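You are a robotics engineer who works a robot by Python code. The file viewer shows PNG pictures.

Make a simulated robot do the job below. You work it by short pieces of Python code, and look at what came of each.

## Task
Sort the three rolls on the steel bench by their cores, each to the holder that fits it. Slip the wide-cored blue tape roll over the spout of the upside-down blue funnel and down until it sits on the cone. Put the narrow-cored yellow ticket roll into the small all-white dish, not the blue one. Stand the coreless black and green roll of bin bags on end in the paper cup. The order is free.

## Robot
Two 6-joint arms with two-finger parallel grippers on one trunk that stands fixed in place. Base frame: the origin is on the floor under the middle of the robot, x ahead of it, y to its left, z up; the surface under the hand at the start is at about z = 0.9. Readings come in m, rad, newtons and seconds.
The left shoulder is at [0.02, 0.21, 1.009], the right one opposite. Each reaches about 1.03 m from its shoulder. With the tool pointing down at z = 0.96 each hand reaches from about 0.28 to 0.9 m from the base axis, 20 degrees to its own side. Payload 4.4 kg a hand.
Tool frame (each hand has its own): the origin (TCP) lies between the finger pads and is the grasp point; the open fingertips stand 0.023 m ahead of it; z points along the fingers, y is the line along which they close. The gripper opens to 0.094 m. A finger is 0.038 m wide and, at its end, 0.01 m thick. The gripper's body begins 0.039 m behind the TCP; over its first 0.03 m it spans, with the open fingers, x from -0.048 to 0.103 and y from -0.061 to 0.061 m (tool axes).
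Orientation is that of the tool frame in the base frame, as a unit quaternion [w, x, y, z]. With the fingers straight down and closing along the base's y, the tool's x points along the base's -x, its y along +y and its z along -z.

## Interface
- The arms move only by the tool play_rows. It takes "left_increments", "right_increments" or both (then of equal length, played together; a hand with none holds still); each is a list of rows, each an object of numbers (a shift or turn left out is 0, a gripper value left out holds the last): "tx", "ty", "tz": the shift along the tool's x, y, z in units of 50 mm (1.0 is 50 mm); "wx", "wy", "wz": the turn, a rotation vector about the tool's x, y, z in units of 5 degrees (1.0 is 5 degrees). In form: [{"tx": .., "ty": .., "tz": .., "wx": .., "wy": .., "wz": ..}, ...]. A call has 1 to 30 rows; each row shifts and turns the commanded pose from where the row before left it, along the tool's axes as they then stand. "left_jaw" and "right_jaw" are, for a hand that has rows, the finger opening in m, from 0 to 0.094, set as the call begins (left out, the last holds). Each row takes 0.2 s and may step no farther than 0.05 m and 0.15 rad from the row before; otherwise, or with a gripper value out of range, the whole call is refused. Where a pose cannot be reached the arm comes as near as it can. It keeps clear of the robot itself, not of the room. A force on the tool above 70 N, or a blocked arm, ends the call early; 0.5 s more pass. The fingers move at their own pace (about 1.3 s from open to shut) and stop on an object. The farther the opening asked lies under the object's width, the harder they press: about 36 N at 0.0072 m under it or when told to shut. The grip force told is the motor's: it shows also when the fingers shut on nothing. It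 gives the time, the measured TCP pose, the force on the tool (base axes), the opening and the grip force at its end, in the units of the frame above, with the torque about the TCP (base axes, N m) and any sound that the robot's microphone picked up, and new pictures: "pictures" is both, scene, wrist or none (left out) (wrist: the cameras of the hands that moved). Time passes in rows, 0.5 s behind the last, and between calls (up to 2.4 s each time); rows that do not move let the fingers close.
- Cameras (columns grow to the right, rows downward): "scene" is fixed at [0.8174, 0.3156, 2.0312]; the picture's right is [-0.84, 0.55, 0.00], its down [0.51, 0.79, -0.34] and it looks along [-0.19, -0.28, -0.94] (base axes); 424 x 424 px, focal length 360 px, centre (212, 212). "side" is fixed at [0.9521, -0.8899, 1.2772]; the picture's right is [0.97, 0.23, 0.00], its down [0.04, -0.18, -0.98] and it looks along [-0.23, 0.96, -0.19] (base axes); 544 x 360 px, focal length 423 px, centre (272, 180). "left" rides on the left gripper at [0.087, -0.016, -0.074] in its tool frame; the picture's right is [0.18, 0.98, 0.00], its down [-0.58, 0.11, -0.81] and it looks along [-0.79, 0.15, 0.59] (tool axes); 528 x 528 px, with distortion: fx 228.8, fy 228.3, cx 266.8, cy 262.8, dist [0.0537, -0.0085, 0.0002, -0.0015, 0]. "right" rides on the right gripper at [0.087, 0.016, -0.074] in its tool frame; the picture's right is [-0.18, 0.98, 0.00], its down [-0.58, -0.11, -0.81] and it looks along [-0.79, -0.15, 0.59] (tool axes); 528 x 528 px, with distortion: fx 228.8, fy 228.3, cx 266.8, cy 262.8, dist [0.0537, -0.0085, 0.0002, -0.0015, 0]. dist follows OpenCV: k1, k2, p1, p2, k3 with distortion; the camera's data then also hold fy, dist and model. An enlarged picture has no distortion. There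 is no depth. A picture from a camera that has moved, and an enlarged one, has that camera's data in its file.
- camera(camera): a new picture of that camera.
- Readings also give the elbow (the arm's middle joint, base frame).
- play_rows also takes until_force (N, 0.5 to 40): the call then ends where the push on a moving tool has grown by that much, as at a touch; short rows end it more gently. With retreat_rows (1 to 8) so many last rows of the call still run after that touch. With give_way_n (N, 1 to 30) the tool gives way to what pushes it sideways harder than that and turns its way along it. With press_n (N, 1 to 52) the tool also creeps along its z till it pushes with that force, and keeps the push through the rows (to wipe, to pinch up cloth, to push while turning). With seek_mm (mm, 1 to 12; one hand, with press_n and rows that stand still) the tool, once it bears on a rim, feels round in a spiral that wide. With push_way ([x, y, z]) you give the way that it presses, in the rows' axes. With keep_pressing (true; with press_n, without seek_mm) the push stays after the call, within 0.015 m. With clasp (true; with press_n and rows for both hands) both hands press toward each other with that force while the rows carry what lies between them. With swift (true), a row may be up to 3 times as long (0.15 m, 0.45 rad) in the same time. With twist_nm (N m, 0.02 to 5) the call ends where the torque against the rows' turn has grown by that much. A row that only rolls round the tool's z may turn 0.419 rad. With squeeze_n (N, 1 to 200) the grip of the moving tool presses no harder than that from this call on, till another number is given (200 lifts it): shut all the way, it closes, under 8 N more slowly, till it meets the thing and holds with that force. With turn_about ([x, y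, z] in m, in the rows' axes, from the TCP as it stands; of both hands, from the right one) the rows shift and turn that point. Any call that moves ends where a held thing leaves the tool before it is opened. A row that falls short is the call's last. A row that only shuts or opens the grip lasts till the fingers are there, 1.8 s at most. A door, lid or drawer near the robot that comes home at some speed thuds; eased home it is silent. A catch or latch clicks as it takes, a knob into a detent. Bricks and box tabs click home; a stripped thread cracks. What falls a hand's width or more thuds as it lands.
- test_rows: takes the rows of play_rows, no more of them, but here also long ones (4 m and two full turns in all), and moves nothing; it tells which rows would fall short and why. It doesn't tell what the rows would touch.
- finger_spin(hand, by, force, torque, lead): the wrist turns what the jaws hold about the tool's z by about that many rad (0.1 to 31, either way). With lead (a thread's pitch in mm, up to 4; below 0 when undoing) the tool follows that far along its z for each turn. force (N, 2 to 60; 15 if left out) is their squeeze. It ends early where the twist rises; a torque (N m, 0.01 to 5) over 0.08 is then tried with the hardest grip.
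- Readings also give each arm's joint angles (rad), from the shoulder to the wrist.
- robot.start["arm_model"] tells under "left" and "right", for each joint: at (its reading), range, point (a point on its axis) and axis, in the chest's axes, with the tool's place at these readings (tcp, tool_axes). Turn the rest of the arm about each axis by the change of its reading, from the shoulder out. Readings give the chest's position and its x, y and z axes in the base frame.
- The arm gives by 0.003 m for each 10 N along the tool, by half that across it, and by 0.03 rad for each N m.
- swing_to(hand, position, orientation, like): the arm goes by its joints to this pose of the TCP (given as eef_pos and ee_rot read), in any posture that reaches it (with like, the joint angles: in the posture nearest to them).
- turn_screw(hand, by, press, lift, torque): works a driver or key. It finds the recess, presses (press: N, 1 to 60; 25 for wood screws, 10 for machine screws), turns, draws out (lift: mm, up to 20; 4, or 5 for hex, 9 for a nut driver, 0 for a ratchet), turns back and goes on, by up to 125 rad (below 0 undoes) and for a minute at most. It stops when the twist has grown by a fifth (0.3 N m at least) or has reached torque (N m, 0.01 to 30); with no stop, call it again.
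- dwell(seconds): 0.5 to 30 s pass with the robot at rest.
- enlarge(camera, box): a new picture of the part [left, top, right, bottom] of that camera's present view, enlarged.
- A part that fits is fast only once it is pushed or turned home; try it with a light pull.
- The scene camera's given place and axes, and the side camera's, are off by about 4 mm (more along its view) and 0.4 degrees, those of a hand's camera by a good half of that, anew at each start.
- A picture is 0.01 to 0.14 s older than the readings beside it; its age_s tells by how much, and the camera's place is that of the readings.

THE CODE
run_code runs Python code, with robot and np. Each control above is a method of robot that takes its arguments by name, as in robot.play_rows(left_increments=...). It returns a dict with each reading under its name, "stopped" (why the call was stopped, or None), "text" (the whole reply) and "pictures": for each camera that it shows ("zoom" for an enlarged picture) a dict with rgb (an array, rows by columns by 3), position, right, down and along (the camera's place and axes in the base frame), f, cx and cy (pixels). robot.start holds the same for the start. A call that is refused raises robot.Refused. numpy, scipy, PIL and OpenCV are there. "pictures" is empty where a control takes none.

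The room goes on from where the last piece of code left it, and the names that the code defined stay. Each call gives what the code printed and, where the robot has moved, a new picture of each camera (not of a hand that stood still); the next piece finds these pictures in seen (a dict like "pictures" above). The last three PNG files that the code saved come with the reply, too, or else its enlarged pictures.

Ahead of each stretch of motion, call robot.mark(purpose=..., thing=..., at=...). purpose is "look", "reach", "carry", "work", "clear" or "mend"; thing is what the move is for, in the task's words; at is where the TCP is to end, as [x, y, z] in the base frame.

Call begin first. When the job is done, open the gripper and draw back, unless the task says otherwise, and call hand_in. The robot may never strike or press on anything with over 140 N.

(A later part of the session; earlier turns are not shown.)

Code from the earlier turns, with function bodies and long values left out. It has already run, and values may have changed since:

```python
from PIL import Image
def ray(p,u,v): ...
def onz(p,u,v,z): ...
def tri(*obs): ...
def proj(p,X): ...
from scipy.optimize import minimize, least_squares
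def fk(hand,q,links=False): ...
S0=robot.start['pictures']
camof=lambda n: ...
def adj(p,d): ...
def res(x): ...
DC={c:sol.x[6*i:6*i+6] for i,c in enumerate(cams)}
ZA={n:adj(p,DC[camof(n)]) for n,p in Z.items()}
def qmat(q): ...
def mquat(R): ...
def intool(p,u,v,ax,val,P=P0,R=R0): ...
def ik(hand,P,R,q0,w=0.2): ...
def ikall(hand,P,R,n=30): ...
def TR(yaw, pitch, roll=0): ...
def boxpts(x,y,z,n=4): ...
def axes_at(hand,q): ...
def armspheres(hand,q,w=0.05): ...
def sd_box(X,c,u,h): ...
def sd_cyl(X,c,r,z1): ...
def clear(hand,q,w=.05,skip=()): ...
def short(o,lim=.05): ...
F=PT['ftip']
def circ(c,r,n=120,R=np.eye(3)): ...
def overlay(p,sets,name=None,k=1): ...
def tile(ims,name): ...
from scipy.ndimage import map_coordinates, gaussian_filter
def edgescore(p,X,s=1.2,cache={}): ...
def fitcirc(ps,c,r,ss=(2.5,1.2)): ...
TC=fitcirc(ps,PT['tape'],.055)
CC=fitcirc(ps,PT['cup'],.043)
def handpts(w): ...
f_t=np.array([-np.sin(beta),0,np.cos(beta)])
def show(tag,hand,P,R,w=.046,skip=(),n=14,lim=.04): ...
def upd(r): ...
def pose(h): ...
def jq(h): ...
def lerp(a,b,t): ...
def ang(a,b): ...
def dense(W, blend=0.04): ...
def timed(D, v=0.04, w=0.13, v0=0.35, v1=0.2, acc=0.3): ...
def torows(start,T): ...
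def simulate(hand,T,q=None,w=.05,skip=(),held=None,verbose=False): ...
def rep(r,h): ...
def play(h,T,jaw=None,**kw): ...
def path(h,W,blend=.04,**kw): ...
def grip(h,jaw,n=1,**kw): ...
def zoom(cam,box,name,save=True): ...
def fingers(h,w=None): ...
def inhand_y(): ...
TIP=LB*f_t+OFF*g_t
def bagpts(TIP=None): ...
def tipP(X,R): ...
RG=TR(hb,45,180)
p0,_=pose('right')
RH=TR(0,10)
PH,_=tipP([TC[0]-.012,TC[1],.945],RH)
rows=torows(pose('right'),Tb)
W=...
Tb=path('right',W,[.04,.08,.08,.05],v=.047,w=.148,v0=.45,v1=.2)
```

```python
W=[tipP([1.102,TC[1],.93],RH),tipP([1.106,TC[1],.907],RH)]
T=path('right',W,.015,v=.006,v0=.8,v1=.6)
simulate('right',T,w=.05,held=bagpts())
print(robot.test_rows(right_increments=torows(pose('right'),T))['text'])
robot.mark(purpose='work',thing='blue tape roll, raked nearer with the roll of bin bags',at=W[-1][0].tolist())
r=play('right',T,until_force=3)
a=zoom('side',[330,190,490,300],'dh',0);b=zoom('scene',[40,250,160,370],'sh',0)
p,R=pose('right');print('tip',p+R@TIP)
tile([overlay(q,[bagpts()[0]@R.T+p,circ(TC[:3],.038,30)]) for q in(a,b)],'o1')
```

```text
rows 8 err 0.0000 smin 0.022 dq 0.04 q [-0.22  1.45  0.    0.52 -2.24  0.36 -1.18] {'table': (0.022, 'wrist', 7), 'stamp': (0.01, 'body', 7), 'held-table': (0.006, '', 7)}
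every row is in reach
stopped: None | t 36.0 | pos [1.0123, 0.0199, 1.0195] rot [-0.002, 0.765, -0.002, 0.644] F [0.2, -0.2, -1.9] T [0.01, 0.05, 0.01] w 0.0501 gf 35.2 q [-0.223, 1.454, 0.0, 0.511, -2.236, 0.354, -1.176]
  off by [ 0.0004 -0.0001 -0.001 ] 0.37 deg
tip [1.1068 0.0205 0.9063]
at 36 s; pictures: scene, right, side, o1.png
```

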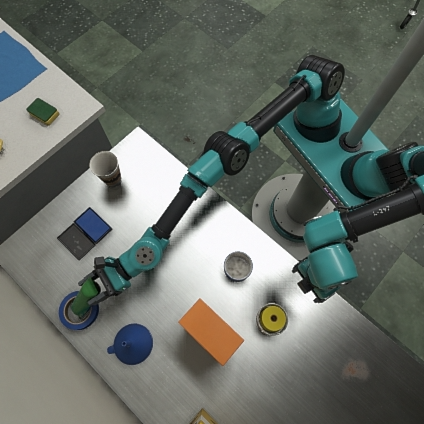

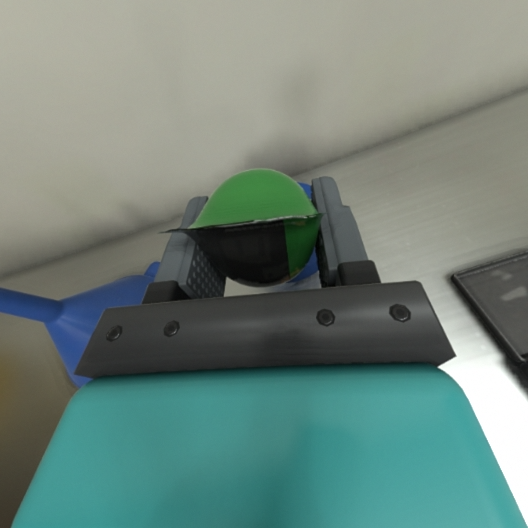

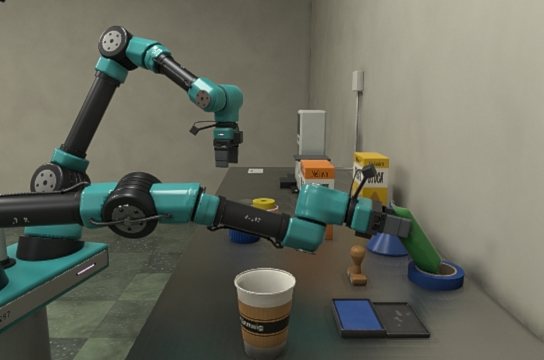

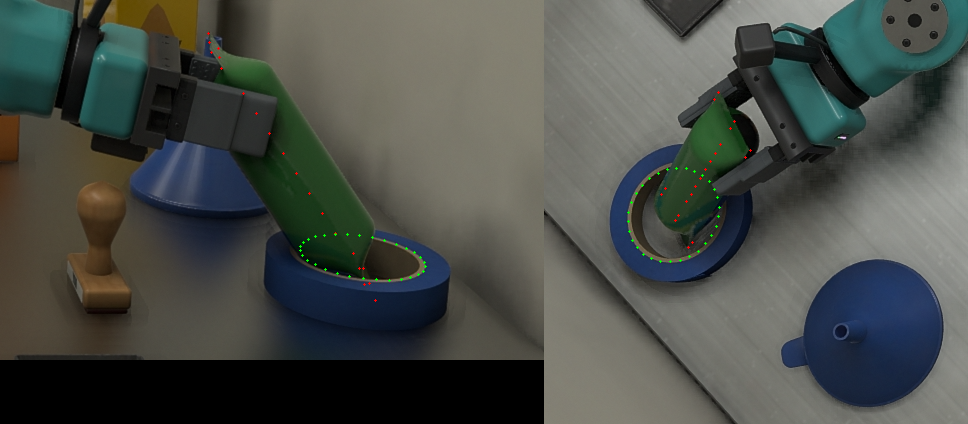

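```python
def dragpose(c,h,pt=10,z=.907,lat=0):
    y=np.radians(h);return tipP([c[0]+.003*np.cos(y)-lat*np.sin(y),c[1]+.003*np.sin(y)+lat*np.cos(y),z],TR(h,pt))
Wall=[dragpose((1.035,.0455),2,11,lat=.005),dragpose((.964,.073),4,12,lat=.005),dragpose((.89,.085),6,12),dragpose((.78,.05),4,12),dragpose((.544,0.0),8,12)]
T=path('right',Wall,.04,v=.025)
Q=simulate('right',T,w=.05,held=bagpts(),verbose=True)
T=path('right',Wall[:1],v=.012,v0=.4,v1=.4)
robot.mark(purpose='work',thing='blue tape roll, raked nearer with the roll of bin bags',at=Wall[-1][0].tolist())
r=play('right',T)
def fitring(ps,c,z=.925):
    best=None
    for dx in(-.008,0,.008):
      for dy in(-.008,0,.008):
        x=np.array(c[:2])+[dx,dy]
        for s in(2.5,1.2):
            o=minimize(lambda x:-sum(edgescore(p,np.r_[circ([*x,z],.056),circ([*x,z],.038),circ([*x,z],.041)],s) for p in ps),x,method='Nelder-Mead',options=dict(initial_simplex=np.r_[[x],x+np.eye(2)*.002],xatol=1e-5,fatol=1e-4));x=o.x
        if best is None or o.fun<best.fun: best=o
    return np.r_[best.x,z]
def boxat(cam,X,hw,hh):
    u,v=proj(adj(S0[cam],DC[cam]),X)[0];H,Wd=S0[cam]['rgb'].shape[:2]
    u=min(max(u,hw),Wd-hw);v=min(max(v,hh),H-hh);return [int(u-hw),int(v-hh),int(u+hw),int(v+hh)]
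def seering(c):
    X=np.r_[c[:2],.925];a=zoom('side',boxat('side',X,75,50),'dr',0);b=zoom('scene',boxat('scene',X,55,55),'sr',0)
    C=fitring([a,b],X);p,R=pose('right');print('ring',C,'tip',p+R@TIP)
    tile([overlay(q,[circ(C,.056,40),circ(C,.038,30)]) for q in(a,b)],'o1');return C
C=seering((1.035,.0455))
```

```text
0 [1.004 0.023 1.02 ] [-0.22  1.4   0.    0.62 -2.35  0.39 -1.05] 0.0 0.032 {'stamp': (0.012, 'body'), 'held-table': (0.005, '')}
1 [0.989 0.029 1.02 ] [-0.22  1.33  0.    0.76 -2.46  0.44 -0.94] 0.0 0.043 {'stamp': (0.017, 'body'), 'held-table': (0.005, '')}
2 [0.967 0.038 1.021] [-0.23  1.26  0.    0.91 -2.54  0.49 -0.85] 0.0 0.053 {'held-table': (0.006, '')}
3 [0.944 0.048 1.022] [-0.25  1.2   0.    1.04 -2.59  0.55 -0.79] 0.0 0.06 {'held-table': (0.006, '')}
4 [0.921 0.056 1.023] [-0.26  1.16  0.    1.16 -2.62  0.59 -0.74] 0.0 0.065 {'held-table': (0.006, '')}
5 [0.897 0.064 1.023] [-0.28  1.11  0.    1.26 -2.65  0.64 -0.7 ] 0.0 0.07 {'held-table': (0.006, '')}
6 [0.873 0.07  1.024] [-0.29  1.07  0.    1.35 -2.67  0.68 -0.67] 0.0 0.075 {'held-table': (0.006, '')}
7 [0.848 0.073 1.024] [-0.3   1.03  0.    1.45 -2.7   0.72 -0.63] 0.0 0.079 {'held-table': (0.006, '')}
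8 [0.823 0.074 1.024] [-0.31  0.99  0.    1.54 -2.72  0.77 -0.6 ] 0.0 0.084 {'held-table': (0.006, '')}
9 [0.798 0.072 1.024] [-0.32  0.95  0.    1.63 -2.74  0.82 -0.57] 0.0 0.088 {'held-table': (0.006, '')}
10 [0.774 0.067 1.024] [-0.32  0.92  0.    1.72 -2.75  0.87 -0.55] 0.0 0.093 {'held-table': (0.006, '')}
11 [0.75  0.06  1.024] [-0.33  0.88  0.    1.81 -2.75  0.92 -0.53] 0.0 0.097 {'held-table': (0.006, '')}
12 [0.726 0.053 1.024] [-0.33  0.85  0.    1.89 -2.75  0.97 -0.51] 0.0 0.101 {'held-table': (0.006, '')}
13 [0.702 0.047 1.024] [-0.33  0.82  0.    1.97 -2.75  1.02 -0.49] 0.0 0.104 {'held-table': (0.006, '')}
14 [0.678 0.04  1.024] [-0.34  0.79  0.    2.05 -2.76  1.06 -0.47] 0.0 0.106 {'held-table': (0.006, '')}
15 [0.653 0.034 1.024] [-0.34  0.76  0.    2.12 -2.77  1.1  -0.45] 0.0 0.108 {'held-table': (0.006, '')}
16 [0.629 0.029 1.024] [-0.35  0.73  0.    2.19 -2.78  1.14 -0.44] 0.0 0.11 {'held-table': (0.006, '')}
17 [0.605 0.023 1.024] [-0.35  0.71  0.    2.26 -2.79  1.18 -0.42] 0.0 0.111 {'held-table': (0.006, '')}
18 [0.581 0.017 1.024] [-0.35  0.68  0.    2.33 -2.8   1.22 -0.4 ] 0.0 0.111 {'held-table': (0.006, '')}
19 [0.556 0.011 1.024] [-0.36  0.66  0.    2.4  -2.81  1.26 -0.39] 0.0 0.111 {'held-table': (0.006, '')}
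20 [0.532 0.006 1.024] [-0.36  0.64  0.    2.47 -2.81  1.3  -0.37] 0.0 0.11 {'held-table': (0.006, '')}
21 [ 0.508 -0.     1.024] [-0.37  0.62  0.    2.53 -2.82  1.34 -0.35] 0.0 0.108 {'held-table': (0.006, '')}
22 [ 0.488 -0.005  1.024] [-0.37  0.61  0.    2.57 -2.82  1.36 -0.35] 0.0079 0.106 {'held-table': (0.006, '')}
23 [ 0.473 -0.009  1.024] [-0.38  0.6   0.    2.57 -2.83  1.33 -0.35] 0.0228 0.105 {'held-table': (0.006, '')}
24 [ 0.463 -0.011  1.024] [-0.38  0.59  0.    2.57 -2.84  1.31 -0.35] 0.0326 0.105 {'held-table': (0.006, '')}
25 [ 0.458 -0.012  1.024] [-0.38  0.59  0.    2.57 -2.84  1.3  -0.35] 0.0374 0.105 {'held-table': (0.006, '')}
rows 26 err 0.0374 smin 0.032 dq 0.15 q [-0.38  0.59  0.    2.57 -2.84  1.3  -0.35] {'table': (0.025, 'wrist', 0), 'stamp': (0.012, 'body', 0), 'held-table': (0.005, '', 0), 'held-funnel': (0.033, '', 5)}
stopped: None | t 38.3 | pos [0.9442, 0.0469, 1.0243] rot [-0.012, 0.773, 0.013, 0.634] F [0.7, 0.4, -2.6] T [0.01, 0.11, 0.03] w 0.0501 gf 35.9 q [-0.25, 1.206, 0.0, 1.035, -2.573, 0.538, -0.801]
  off by [-0.0015 -0.0005  0.0021] 0.31 deg
ring [1.0313 0.0402 0.925 ] tip [1.0357 0.0504 0.9087]
at 38 s; pictures: scene, right, side, o1.png
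```

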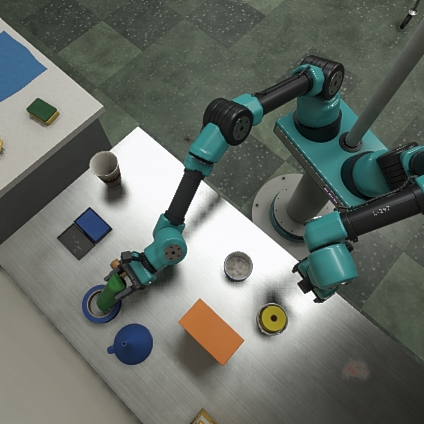

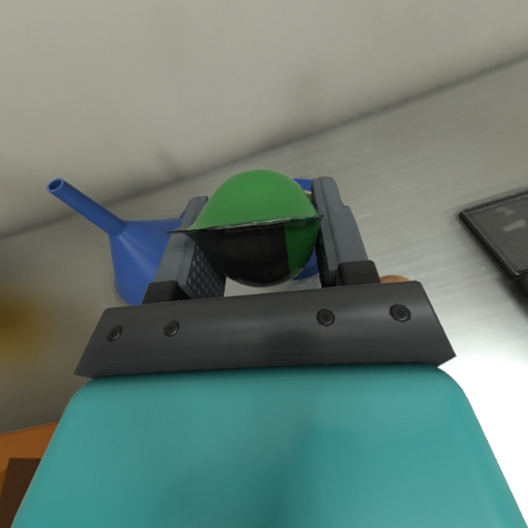

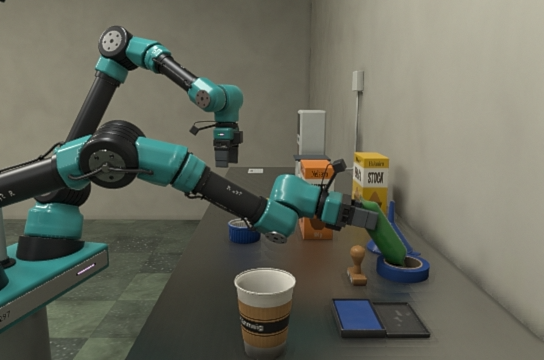

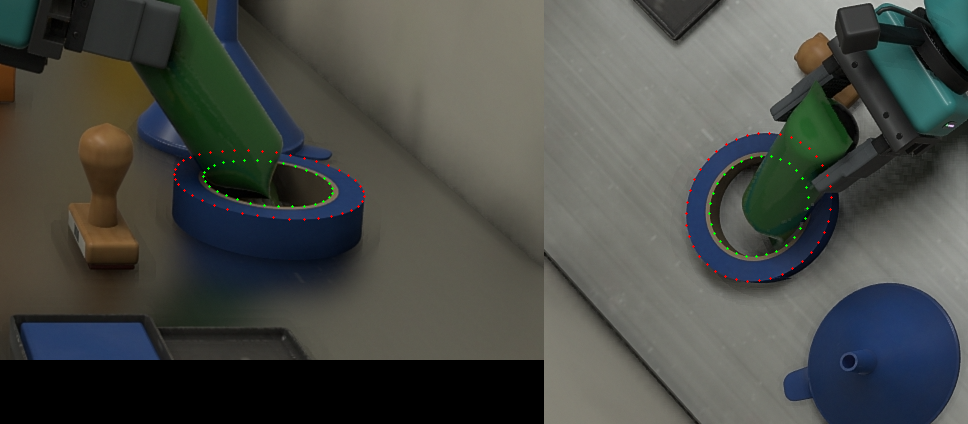

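```python
e=zoom('scene',[185,150,285,250],'se',0)
g=gaussian_filter(e['rgb'].astype(float).mean(2),1.0)
pts=[]
for s in np.linspace(.27,.52,26):
    Xs=np.array([[.6337,-.4538,.9]])+s*1.195*np.array([-.252,.968,0])+np.linspace(-.015,.015,121)[:,None]*np.array([.968,.252,0])
    uv=proj(e,Xs)-.5
    if uv.min()<2 or uv.max()>421: continue
    v=map_coordinates(g,[uv[:,1],uv[:,0]],order=1);k=np.argmax(np.gradient(v));pts.append(Xs[k])
pts=np.array(pts);co=np.polyfit(pts[:,1],pts[:,0],1);print('edge x=',co,np.std(pts[:,0]-np.polyval(co,pts[:,1])),len(pts))
EN=np.array([1,-co[0],0]);EN/=np.linalg.norm(EN);ED=co[1]*EN[0];print(EN,ED)
W=[tipP([.968,.083,.907],TR(4,11)),tipP([.895,.093,.907],TR(5,11)),tipP([.79,.055,.907],TR(2,11)),tipP([.63,.012,.907],TR(-8,12))]
T=path('right',W,.04,v=.022,v0=.3,v1=.25)
Q=simulate('right',T,w=.05,held=bagpts())
Q=simulate('right',timed(dense([W[-1],tipP([.545,0,.907],TR(-18,13))])),q=Q[-1],w=.05,held=bagpts())
r=play('right',T)
C=seering((.626,.014))
```

```text
edge x= [-0.2511  0.5161] 0.002621372020590099 26
[0.9699 0.2435 0.    ] 0.5006106029849491
rows 22 err 0.0000 smin 0.061 dq 0.08 q [-0.52  0.71  0.    2.41 -2.42  1.4  -0.37] {'stamp': (0.031, 'finger', 0), 'held-table': (0.006, '', 3), 'held-funnel': (0.03, '', 3)}
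rows 5 err 0.0000 smin 0.111 dq 0.10 q [-0.73  0.7   0.    2.54 -2.05  1.5  -0.25] {'held-table': (0.006, '', 0)}
stopped: None | t 43.1 | pos [0.5417, 0.0254, 1.0221] rot [0.042, 0.774, -0.053, 0.63] F [1.5, -0.4, -0.7] T [-0.01, -0.15, 0.01] w 0.0501 gf 36.1 q [-0.515, 0.71, 0.0, 2.405, -2.428, 1.403, -0.367]
  off by [ 0.0009  0.0009 -0.0016] 0.39 deg
ring [0.6426 0.0232 0.925 ] tip [0.6316 0.0134 0.9058]
at 43 s; pictures: scene, right, side, o1.png
```

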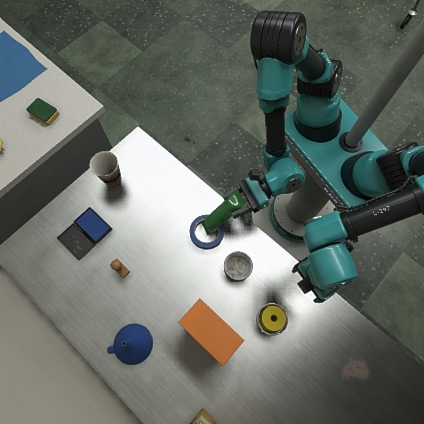

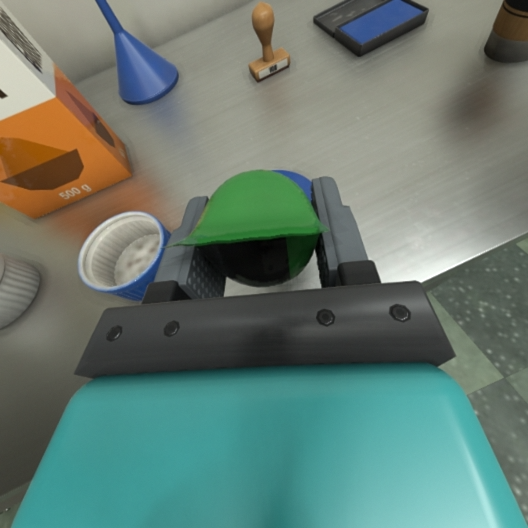

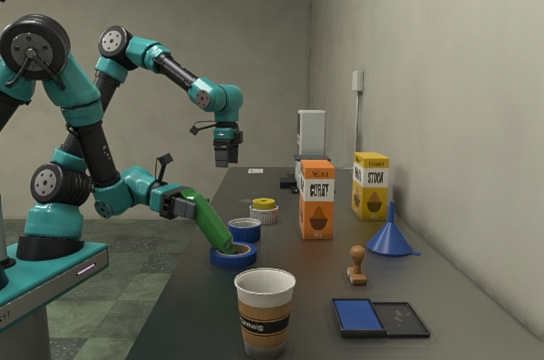

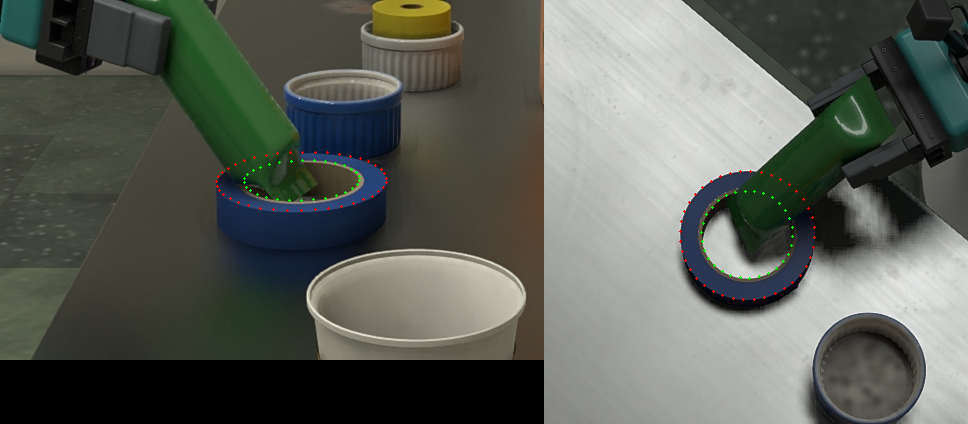

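```python
a=zoom('side',[165,175,275,275],'dr2',0);b=zoom('scene',[185,180,255,250],'sr2',0);c=zoom('right',[140,130,380,370],'rb2',0)
p,R=pose('right');X=bagpts()[0]@R.T+p
edge=np.array([ED*EN+s*np.array([-EN[1],EN[0],0])+[0,0,.9] for s in np.linspace(-.3,.1,41)])
Image.fromarray(overlay(a,[X,edge],k=2)).save('o1.png');Image.fromarray(overlay(b,[X,edge],k=2)).save('o2.png')
tile([ZA['rb1']['rgb'],c['rgb']],'o3')
```

```text
at 43 s; pictures: o1.png, o2.png, o3.png
```

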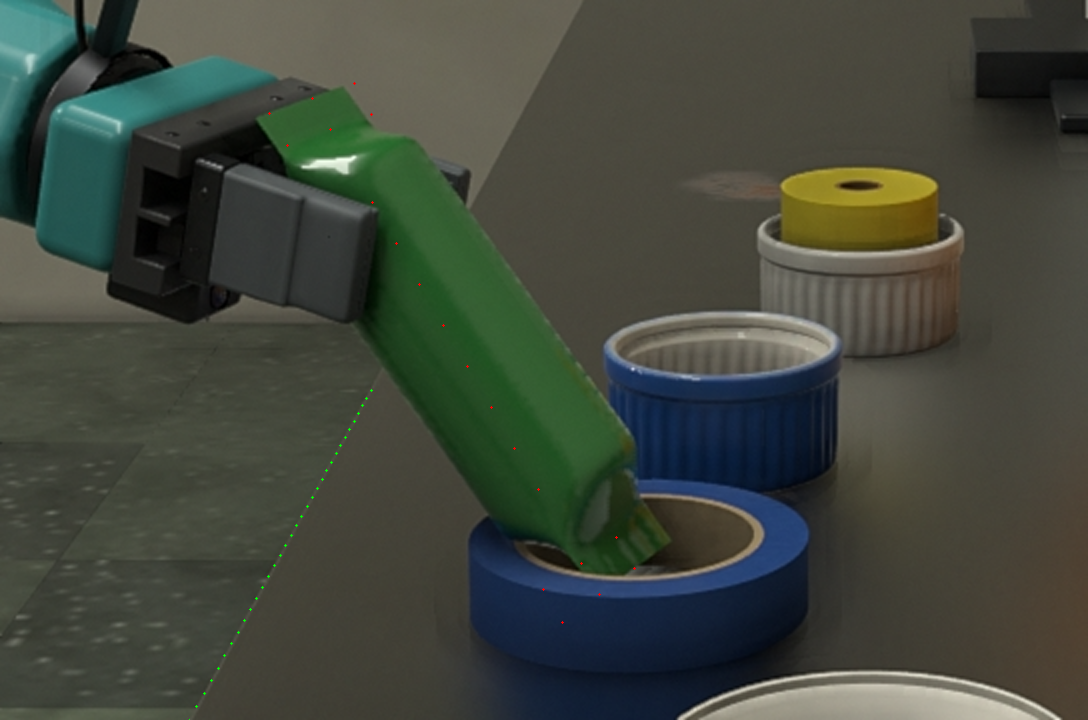

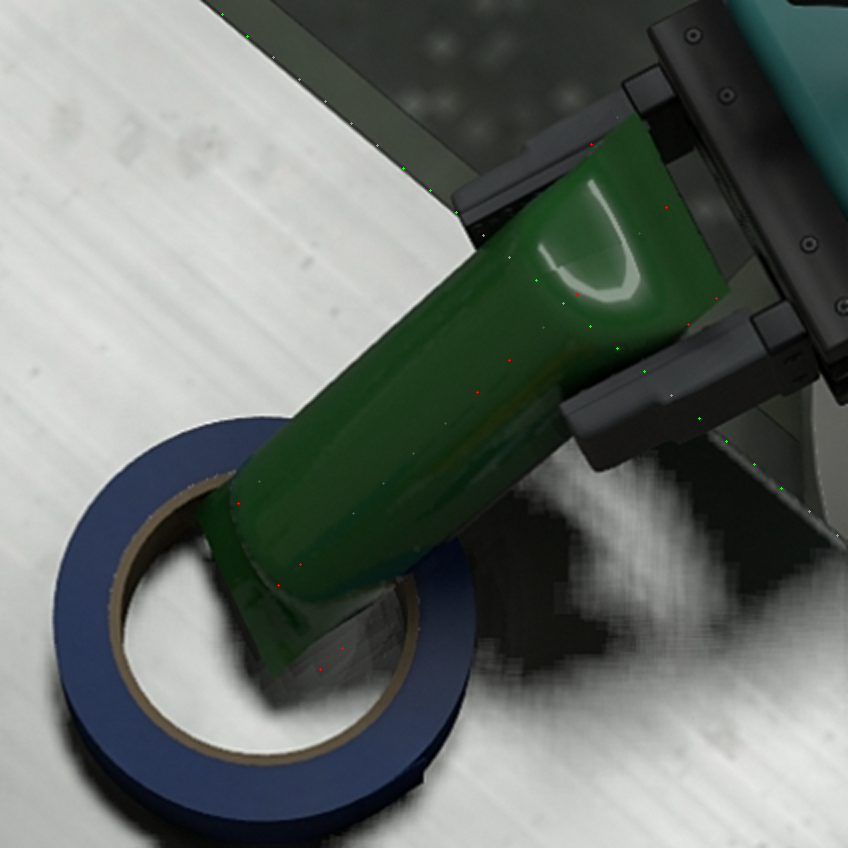

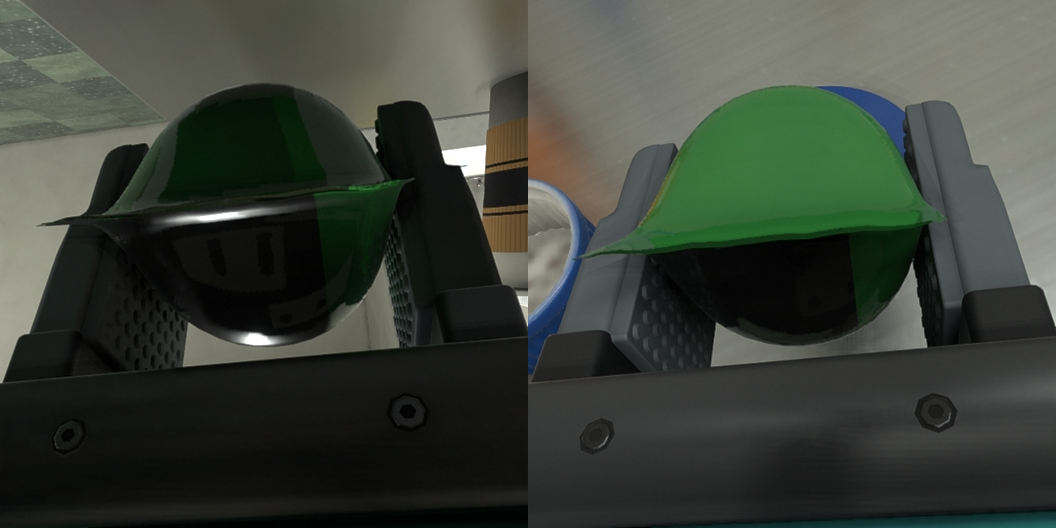

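```python
tl=tri((a,335,269.5),(b,136.5,340.5));bl=tri((a,172.5,43.5),(b,364.5,146.5),(c,50,258));br=tri((a,128.5,60),(b,318.5,56.5),(c,417,218))
print(tl,bl,br)
for X in(tl,bl,br): print(R.T@(X[0]-p))
v=R.T@(tl[0]-bl[0]);print(np.linalg.norm(v),np.degrees(np.arctan2(-v[0],v[2])),'old tip',TIP,'old back',TIP-.19*f_t)
print('tip right',onz(b,98,256,tl[0][2]))
for uv in[(102,0),(226,107),(370,225),(423,274)]: X=onz(b,*uv,.9);print('edge scene',X,X@EN)
for uv in[(96,359),(186,195),(291,0)]: X=onz(a,*uv,.9);print('edge side',X,X@EN)
```

```text
(array([0.6488, 0.0378, 0.9179]), [0.0006, 0.0006]) (array([0.5284, 0.0538, 1.0641]), [0.001, 0.0005, 0.0012]) (array([0.5205, 0.0027, 1.0628]), [0.0011, 0.0007, 0.0015])
[-0.0809 -0.0265  0.1234]
[ 0.0376 -0.0264 -0.0252]
[ 0.0363  0.0253 -0.0258]
0.19006998711001172 38.562597860446836 old tip [-0.0955  0.      0.1124] old back [ 0.0389  0.     -0.0219]
tip right [ 0.641  -0.0129  0.9179]
edge scene [ 0.5533 -0.1466  0.9   ] 0.5009437335260457
edge scene [ 0.5307 -0.0531  0.9   ] 0.5018315920805086
edge scene [0.5034 0.0484 0.9   ] 0.5000697368081456
edge scene [0.4955 0.0874 0.9   ] 0.5018724414787509
edge side [ 0.5415 -0.0996  0.9   ] 0.500963901897023
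edge side [0.4612 0.2196 0.9   ] 0.5007914696693071
edge side [0.2364 1.1013 0.9   ] 0.4975025622961785
at 43 s; pictures: none, as the robot has not moved
```

```python
beta=np.radians(38.6);f_t=np.array([-np.sin(beta),0,np.cos(beta)]);TIP=np.array([-.0815,0,.1232]);ED=.501
def armgap(ql,qr,wl=.08,wr=.05):
    A=armspheres('left',ql,wl);B=armspheres('right',qr,wr)
    return min((round(float(np.linalg.norm(X[:,None]-Y[None],axis=2).min()-r-s),3),k,l) for k,(X,r) in A.items() for l,(Y,s) in B.items())
hn=np.degrees(np.arctan2(EN[1],EN[0]));HP=hn-80
p,R=pose('right');t0=p+R@TIP;print(t0)
Cg=C-EN*(C@EN-ED-.052);print('goal',Cg)
# turn about the tip, then pull
D=[]
for t in np.linspace(0,1,41):
    Rr=TR(-8+(HP+8)*t**1.3,12+(51.4-12)*min(1,t*1.15));tp=t0+(np.r_[C[:2],.908]-t0)*np.array([min(1,t*1.5),min(1,t*1.5),max(0,(t-.3)/.7)])
    D.append(tipP(tp,Rr))
RV=TR(HP,51.4)
D=dense([pose('right')]+D[2::2]+[tipP(np.r_[(Cg-.012*EN)[:2],.908],RV)],.02)
T=timed(D,v=.02,w=.12,v0=.35,v1=.25)
Q=simulate('right',T,w=.05,held=bagpts());print(min(armgap(jq('left'),q) for q in Q))
print(robot.test_rows(right_increments=torows(pose('right'),T))['text'])
a=zoom('scene',[90,240,170,320],'sst',0);b=zoom('scene',[97,309,167,379],'sf2',0)
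tile([overlay(a,[np.array([[.9406,.01,.918],[.9121,.0034,.918],[.9282,-.0578,.918],[.955,-.0511,.918]])]),overlay(b,[circ([*F[:2],.906],.058,40)])],'o1')
```

```text
[0.6449 0.0115 0.9173]
goal [0.569  0.0047 0.925 ]
rows 18 err 0.0000 smin 0.096 dq 0.18 q [-0.72  0.7   0.    1.9  -0.94  1.28 -0.68] {'held-table': (0.007, '', 11)}
(0.047, 'wrist', 'wrist')
every row is in reach
at 43 s; pictures: scene, side, o1.png
```

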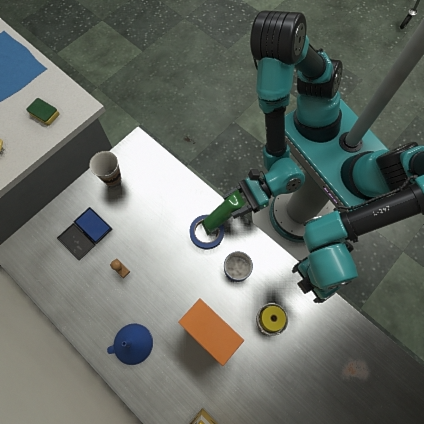

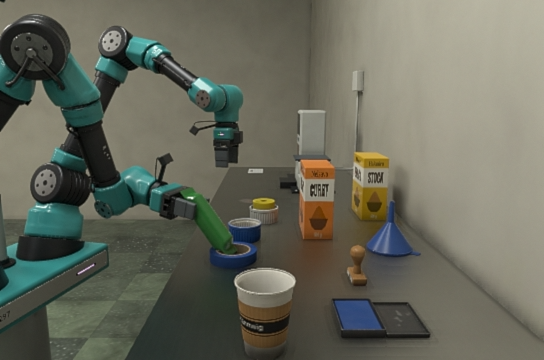

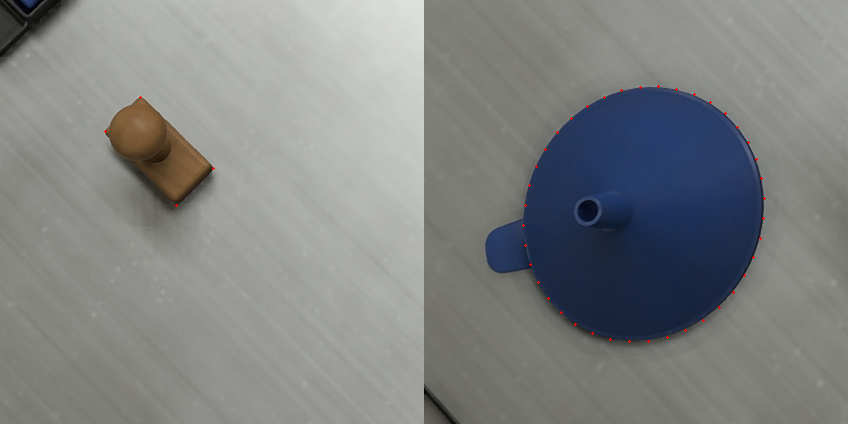

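```python
robot.mark(purpose='work',thing='blue tape roll, raked to the bench edge',at=T[-1][0].tolist())
r=play('right',T)
C=seering(Cg);print('centre inside edge by',C@EN-ED)
```

```text
stopped: None | t 47.0 | pos [0.552, 0.0144, 1.0563] rot [0.181, 0.791, -0.514, 0.277] F [0.3, -0.3, -3.3] T [0.03, -0.04, -0.01] w 0.0501 gf 35.9 q [-0.716, 0.705, 0.0, 1.892, -0.934, 1.281, -0.684]
  off by [0.     0.0006 0.0012] 0.19 deg
ring [0.5741 0.0021 0.925 ] tip [0.5572 0.0021 0.9092]
centre inside edge by 0.05633428878040858
at 47 s; pictures: scene, right, side, o1.png
```

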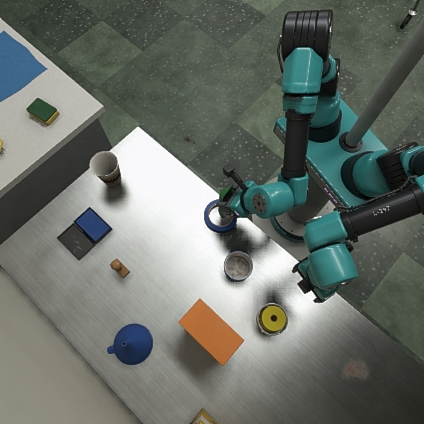

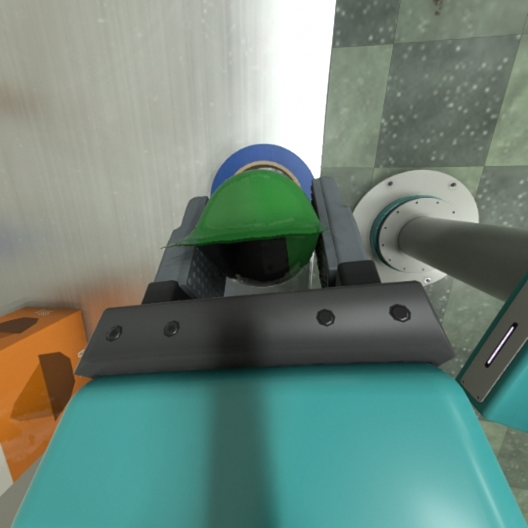

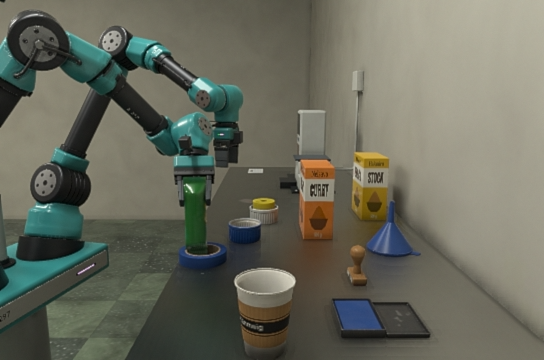

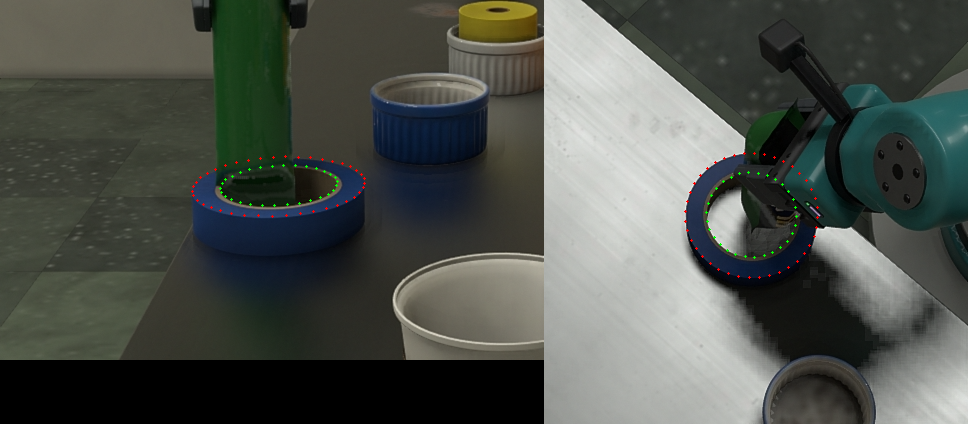

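```python
p,R=pose('right')
T=path('right',[(p-.0285*EN+[0,0,-.001],RV)],v=.006,v0=.6,v1=.4)
Q=simulate('right',T,w=.05,held=bagpts());print(min(armgap(jq('left'),q) for q in Q))
r=play('right',T)
C=seering(C-.0285*EN);print('centre inside edge by',C@EN-ED)
```

```text
rows 7 err 0.0000 smin 0.111 dq 0.02 q [-0.74  0.66  0.    1.98 -0.93  1.26 -0.64] {'held-table': (0.007, '', 4)}
(0.055, 'wrist', 'wrist')
stopped: None | t 48.9 | pos [0.5239, 0.0064, 1.0556] rot [0.182, 0.791, -0.514, 0.276] F [-0.1, -0.1, -2.7] T [0.0, 0.01, 0.0] w 0.0501 gf 35.9 q [-0.738, 0.665, 0.0, 1.976, -0.927, 1.265, -0.642]
  off by [-0.0005 -0.0011  0.0003] 0.32 deg
ring [ 0.5467 -0.005   0.925 ] tip [ 0.5287 -0.006   0.9085]
centre inside edge by 0.028004975280542688
at 49 s; pictures: scene, right, side, o1.png
```

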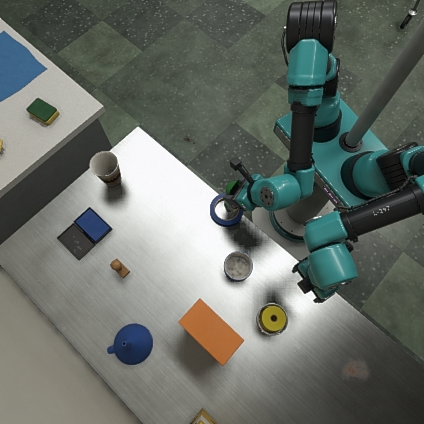

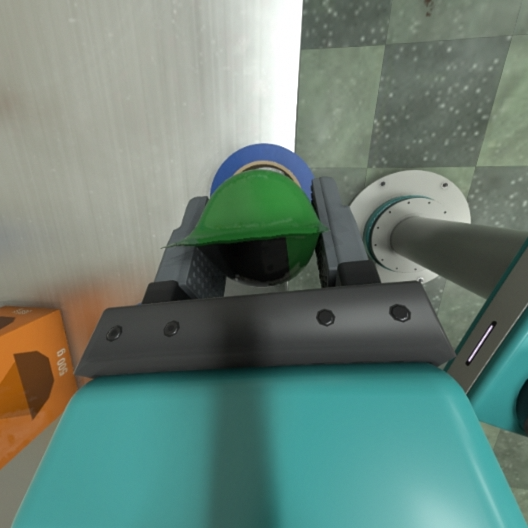

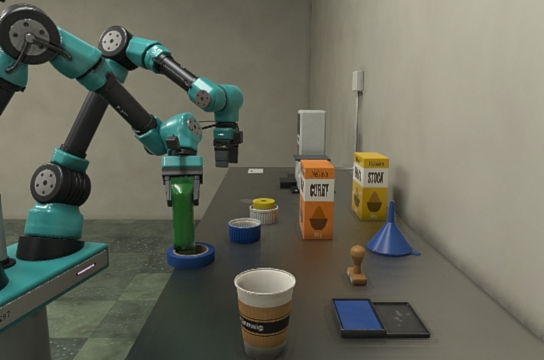

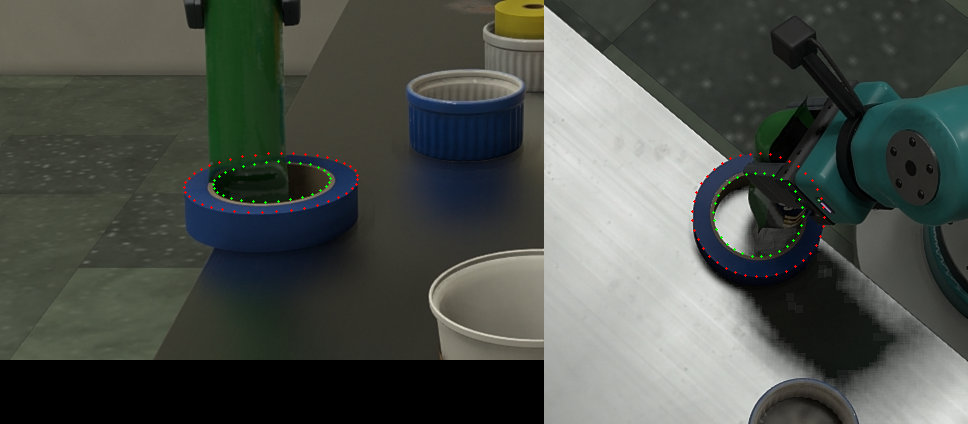

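```python
p,R=pose('right');t0=p+R@TIP
HC=-45;RC=TR(HC,59);hc=np.array([np.cos(np.radians(HC)),np.sin(np.radians(HC)),0])
cupx=np.r_[CC[:2],0]+.002*hc
W=[tipP(t0+.014*EN+[0,0,.006],RV),tipP(t0+.016*EN+[0,0,.075],RV),tipP([.70,-.19,1.065],TR(-52,56)),tipP(cupx+[0,0,1.065],RC),tipP(cupx+[0,0,1.028],RC)]
T=path('right',W,[.006,.04,.08,.025],v=.035,v0=.2,acc=.2,v1=.15)
Q=simulate('right',T,w=.05,held=bagpts());print(min(armgap(jq('left'),q) for q in Q))
robot.mark(purpose='carry',thing='roll of bin bags',at=tipP(cupx+[0,0,.907],RC)[0].tolist())
r=play('right',T)
a=zoom('side',[160,130,380,330],'dc2',0);b=zoom('scene',[55,100,165,210],'sc2',0);c=zoom('right',[120,70,420,370],'rc2',0)
p,R=pose('right');X=bagpts()[0]@R.T+p
tile([overlay(q,[X,circ(CC[:3],CC[3],40)]) for q in(a,b,c)],'o1')
```

```text
rows 21 err 0.0000 smin 0.065 dq 0.10 q [-0.15  0.75  0.    1.06 -0.85  1.14 -1.98] {'held-table': (0.01, '', 0), 'held-cup': (0.016, '', 20)}
(0.039, 'wrist', 'wrist')
stopped: None | t 53.5 | pos [0.8157, -0.3247, 1.1745] rot [0.105, 0.89, -0.369, 0.247] F [-0.4, 0.0, -2.9] T [0.04, -0.02, -0.01] w 0.0501 gf 35.8 q [-0.148, 0.752, 0.0, 1.063, -0.859, 1.134, -1.974]
  off by [ 0.0011  0.0007 -0.0011] 0.32 deg
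at 54 s; pictures: scene, right, side, o1.png
```

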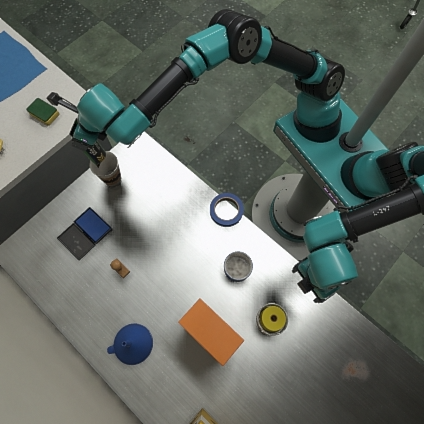

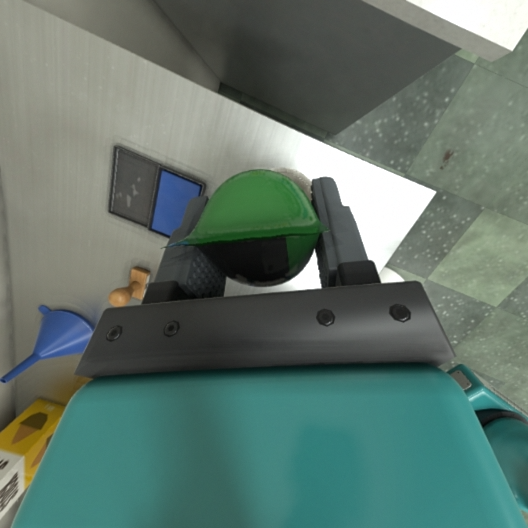

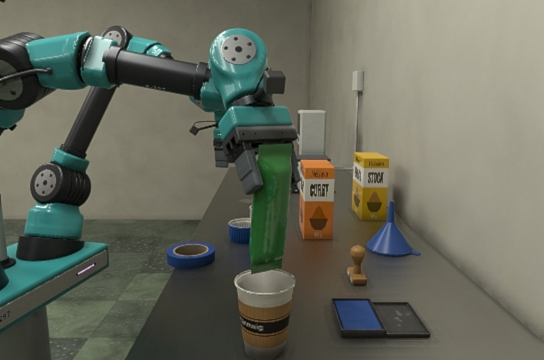

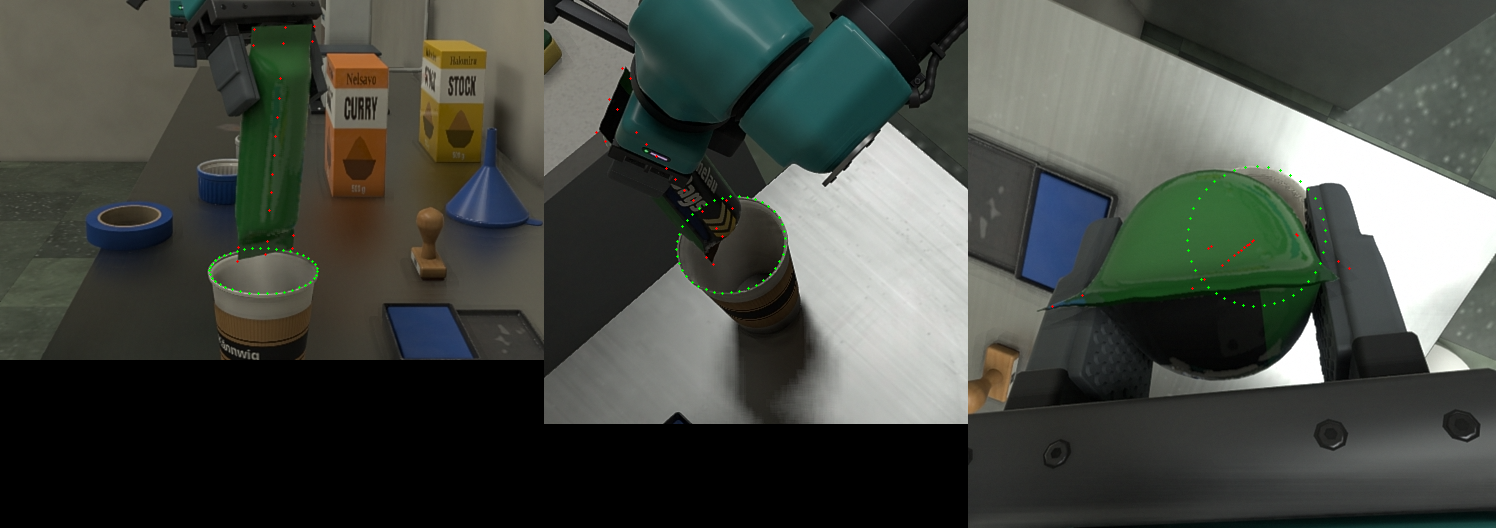

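```python
r=play('right',path('right',[tipP(cupx+[-.0007,-.0005,.935],RC)],v=.018,v0=.4,v1=.4))
r=play('right',path('right',[tipP(cupx+[-.0007,-.0005,.899],RC)],v=.003,v0=1,v1=1),until_force=2.5)
p,R=pose('right');print('tip',p+R@TIP)
a=zoom('side',[180,200,360,360],'dc2',0);b=zoom('scene',[60,115,150,205],'sc2',0);c=zoom('right',[120,70,420,370],'rc2',0)
tile([overlay(q,[circ(CC[:3],CC[3],40)]) for q in(a,b,c)],'o1')
```

```text
stopped: None | t 55.6 | pos [0.8135, -0.3249, 1.0825] rot [0.1, 0.89, -0.37, 0.248] F [-0.1, -0.3, -1.2] T [0.01, -0.03, 0.0] w 0.0501 gf 35.7 q [-0.096, 0.764, 0.0, 1.274, -0.958, 0.951, -1.805]
  off by [-0.0004  0.001  -0.0001] 0.32 deg
stopped: stopped in row 12 (right hand): the force on the tool changed by as much as was asked; the commanded pose now lies on the row's line, as far along as the tool got | t 58.5 | pos [0.8148, -0.3246, 1.0525] rot [0.1, 0.89, -0.37, 0.248] F [0.0, 0.1, -2.5] T [0.0, 0.01, 0.02] w 0.0501 gf 35.5 q [-0.079, 0.784, 0.0, 1.319, -0.998, 0.904, -1.751]
  off by [0.0009 0.0013 0.0059] 0.32 deg
tip [ 0.8109 -0.3195  0.9049]
at 58 s; pictures: scene, right, side, o1.png
```

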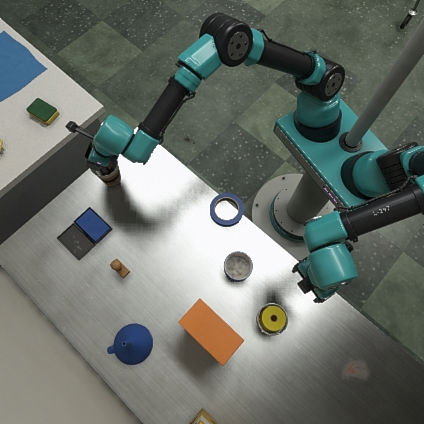

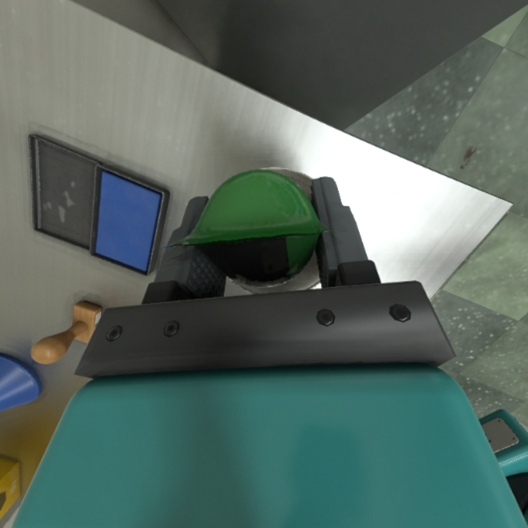

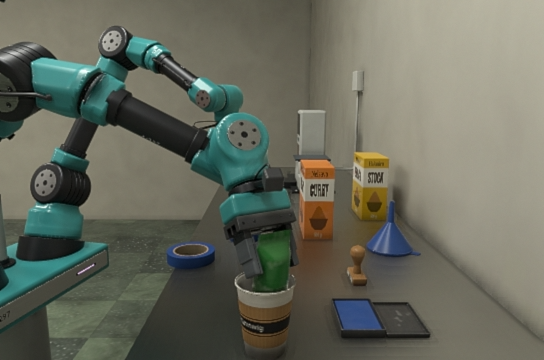

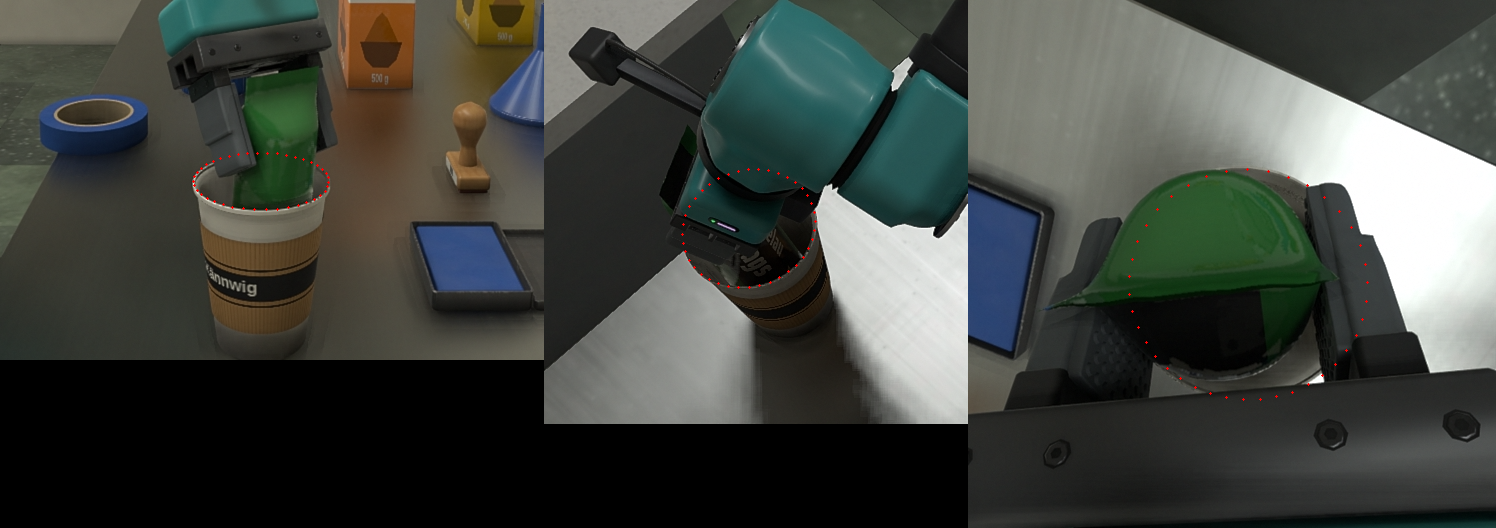

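```python
p,R=pose('right')
PRW=np.array([.66,-.30,1.20])
robot.mark(purpose='clear',thing='roll of bin bags',at=PRW.tolist())
r=grip('right',.062,n=2)
a=zoom('side',[180,200,360,360],'dc2',0);c=zoom('right',[120,70,420,370],'rc2',0)
tile([overlay(q,[circ(CC[:3],CC[3],40)]) for q in(a,c)],'o1')
```

```text
stopped: None | t 59.2 | pos [0.8147, -0.3247, 1.0527] rot [0.1, 0.891, -0.366, 0.249] F [0.6, 0.7, -0.7] T [-0.02, 0.0, 0.0] w 0.0621 gf 0.0 q [-0.079, 0.782, 0.0, 1.321, -0.998, 0.899, -1.758]
at 59 s; pictures: scene, right, side, o1.png
```

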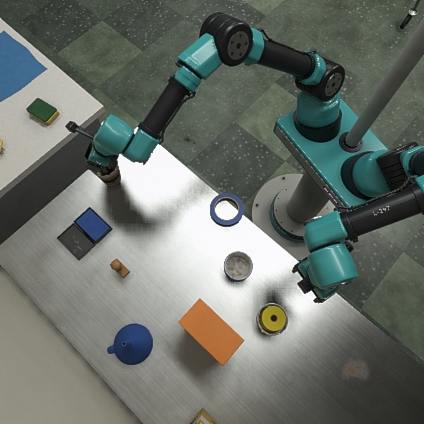

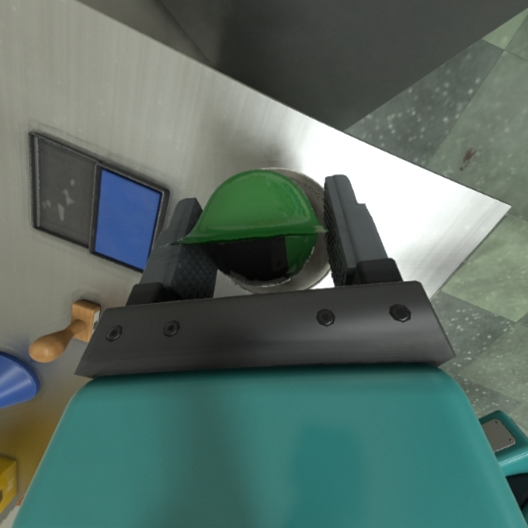

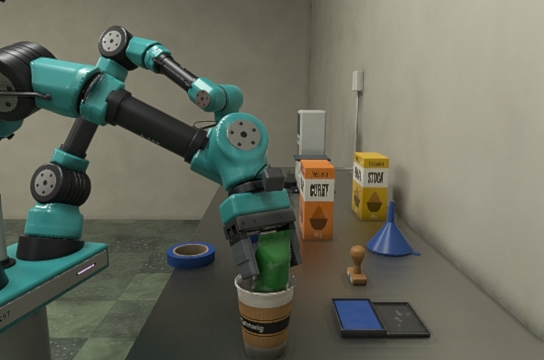

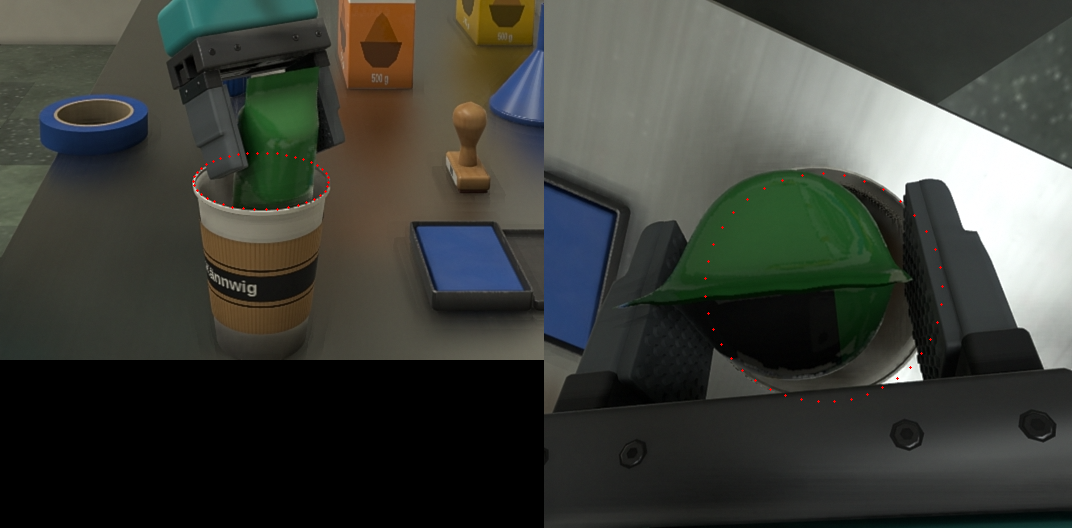

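```python
p,R=pose('right');PRW=np.array([.66,-.30,1.22])
T=path('right',[(p-.11*R[:,2],RC),(PRW,RC)],.04,v=.035,v0=.15,acc=.2)
simulate('right',T,w=.085)
r=play('right',T,jaw=.085)
a=zoom('side',[180,200,360,360],'dc2',0);c=zoom('scene',[55,115,145,205],'sc2',0)
tile([overlay(q,[circ(CC[:3],CC[3],40)]) for q in(a,c)],'o2')
X=np.r_[C[:2],.925];a=zoom('side',boxat('side',X,45,30),'dr',0);b=zoom('scene',boxat('scene',X,35,35),'sr',0)
C=fitring([a,b],X);print(C,C@EN-ED,fitring([a],X),fitring([b],X))
tile([overlay(q,[circ(C,.056,40),circ(C,.038,30),edge]) for q in(a,b)],'o1')
```

```text
rows 12 err 0.0000 smin 0.068 dq 0.07 q [-0.25  0.37  0.    1.65 -0.93  1.08 -1.74] {'cup': (0.016, 'finger', 0)}
stopped: None | t 62.0 | pos [0.6607, -0.3011, 1.2212] rot [0.104, 0.891, -0.368, 0.245] F [0.2, 1.2, -0.5] T [0.0, 0.01, 0.01] w 0.0846 gf 0.1 q [-0.244, 0.37, 0.0, 1.641, -0.922, 1.086, -1.749]
  off by [ 0.0007 -0.0011  0.0012] 0.32 deg
[ 0.5468 -0.0049  0.925 ] 0.028173343716760613 [ 0.5477 -0.0082  0.925 ] [ 0.5468 -0.0047  0.925 ]
at 62 s; pictures: scene, right, side, o2.png, o1.png
```

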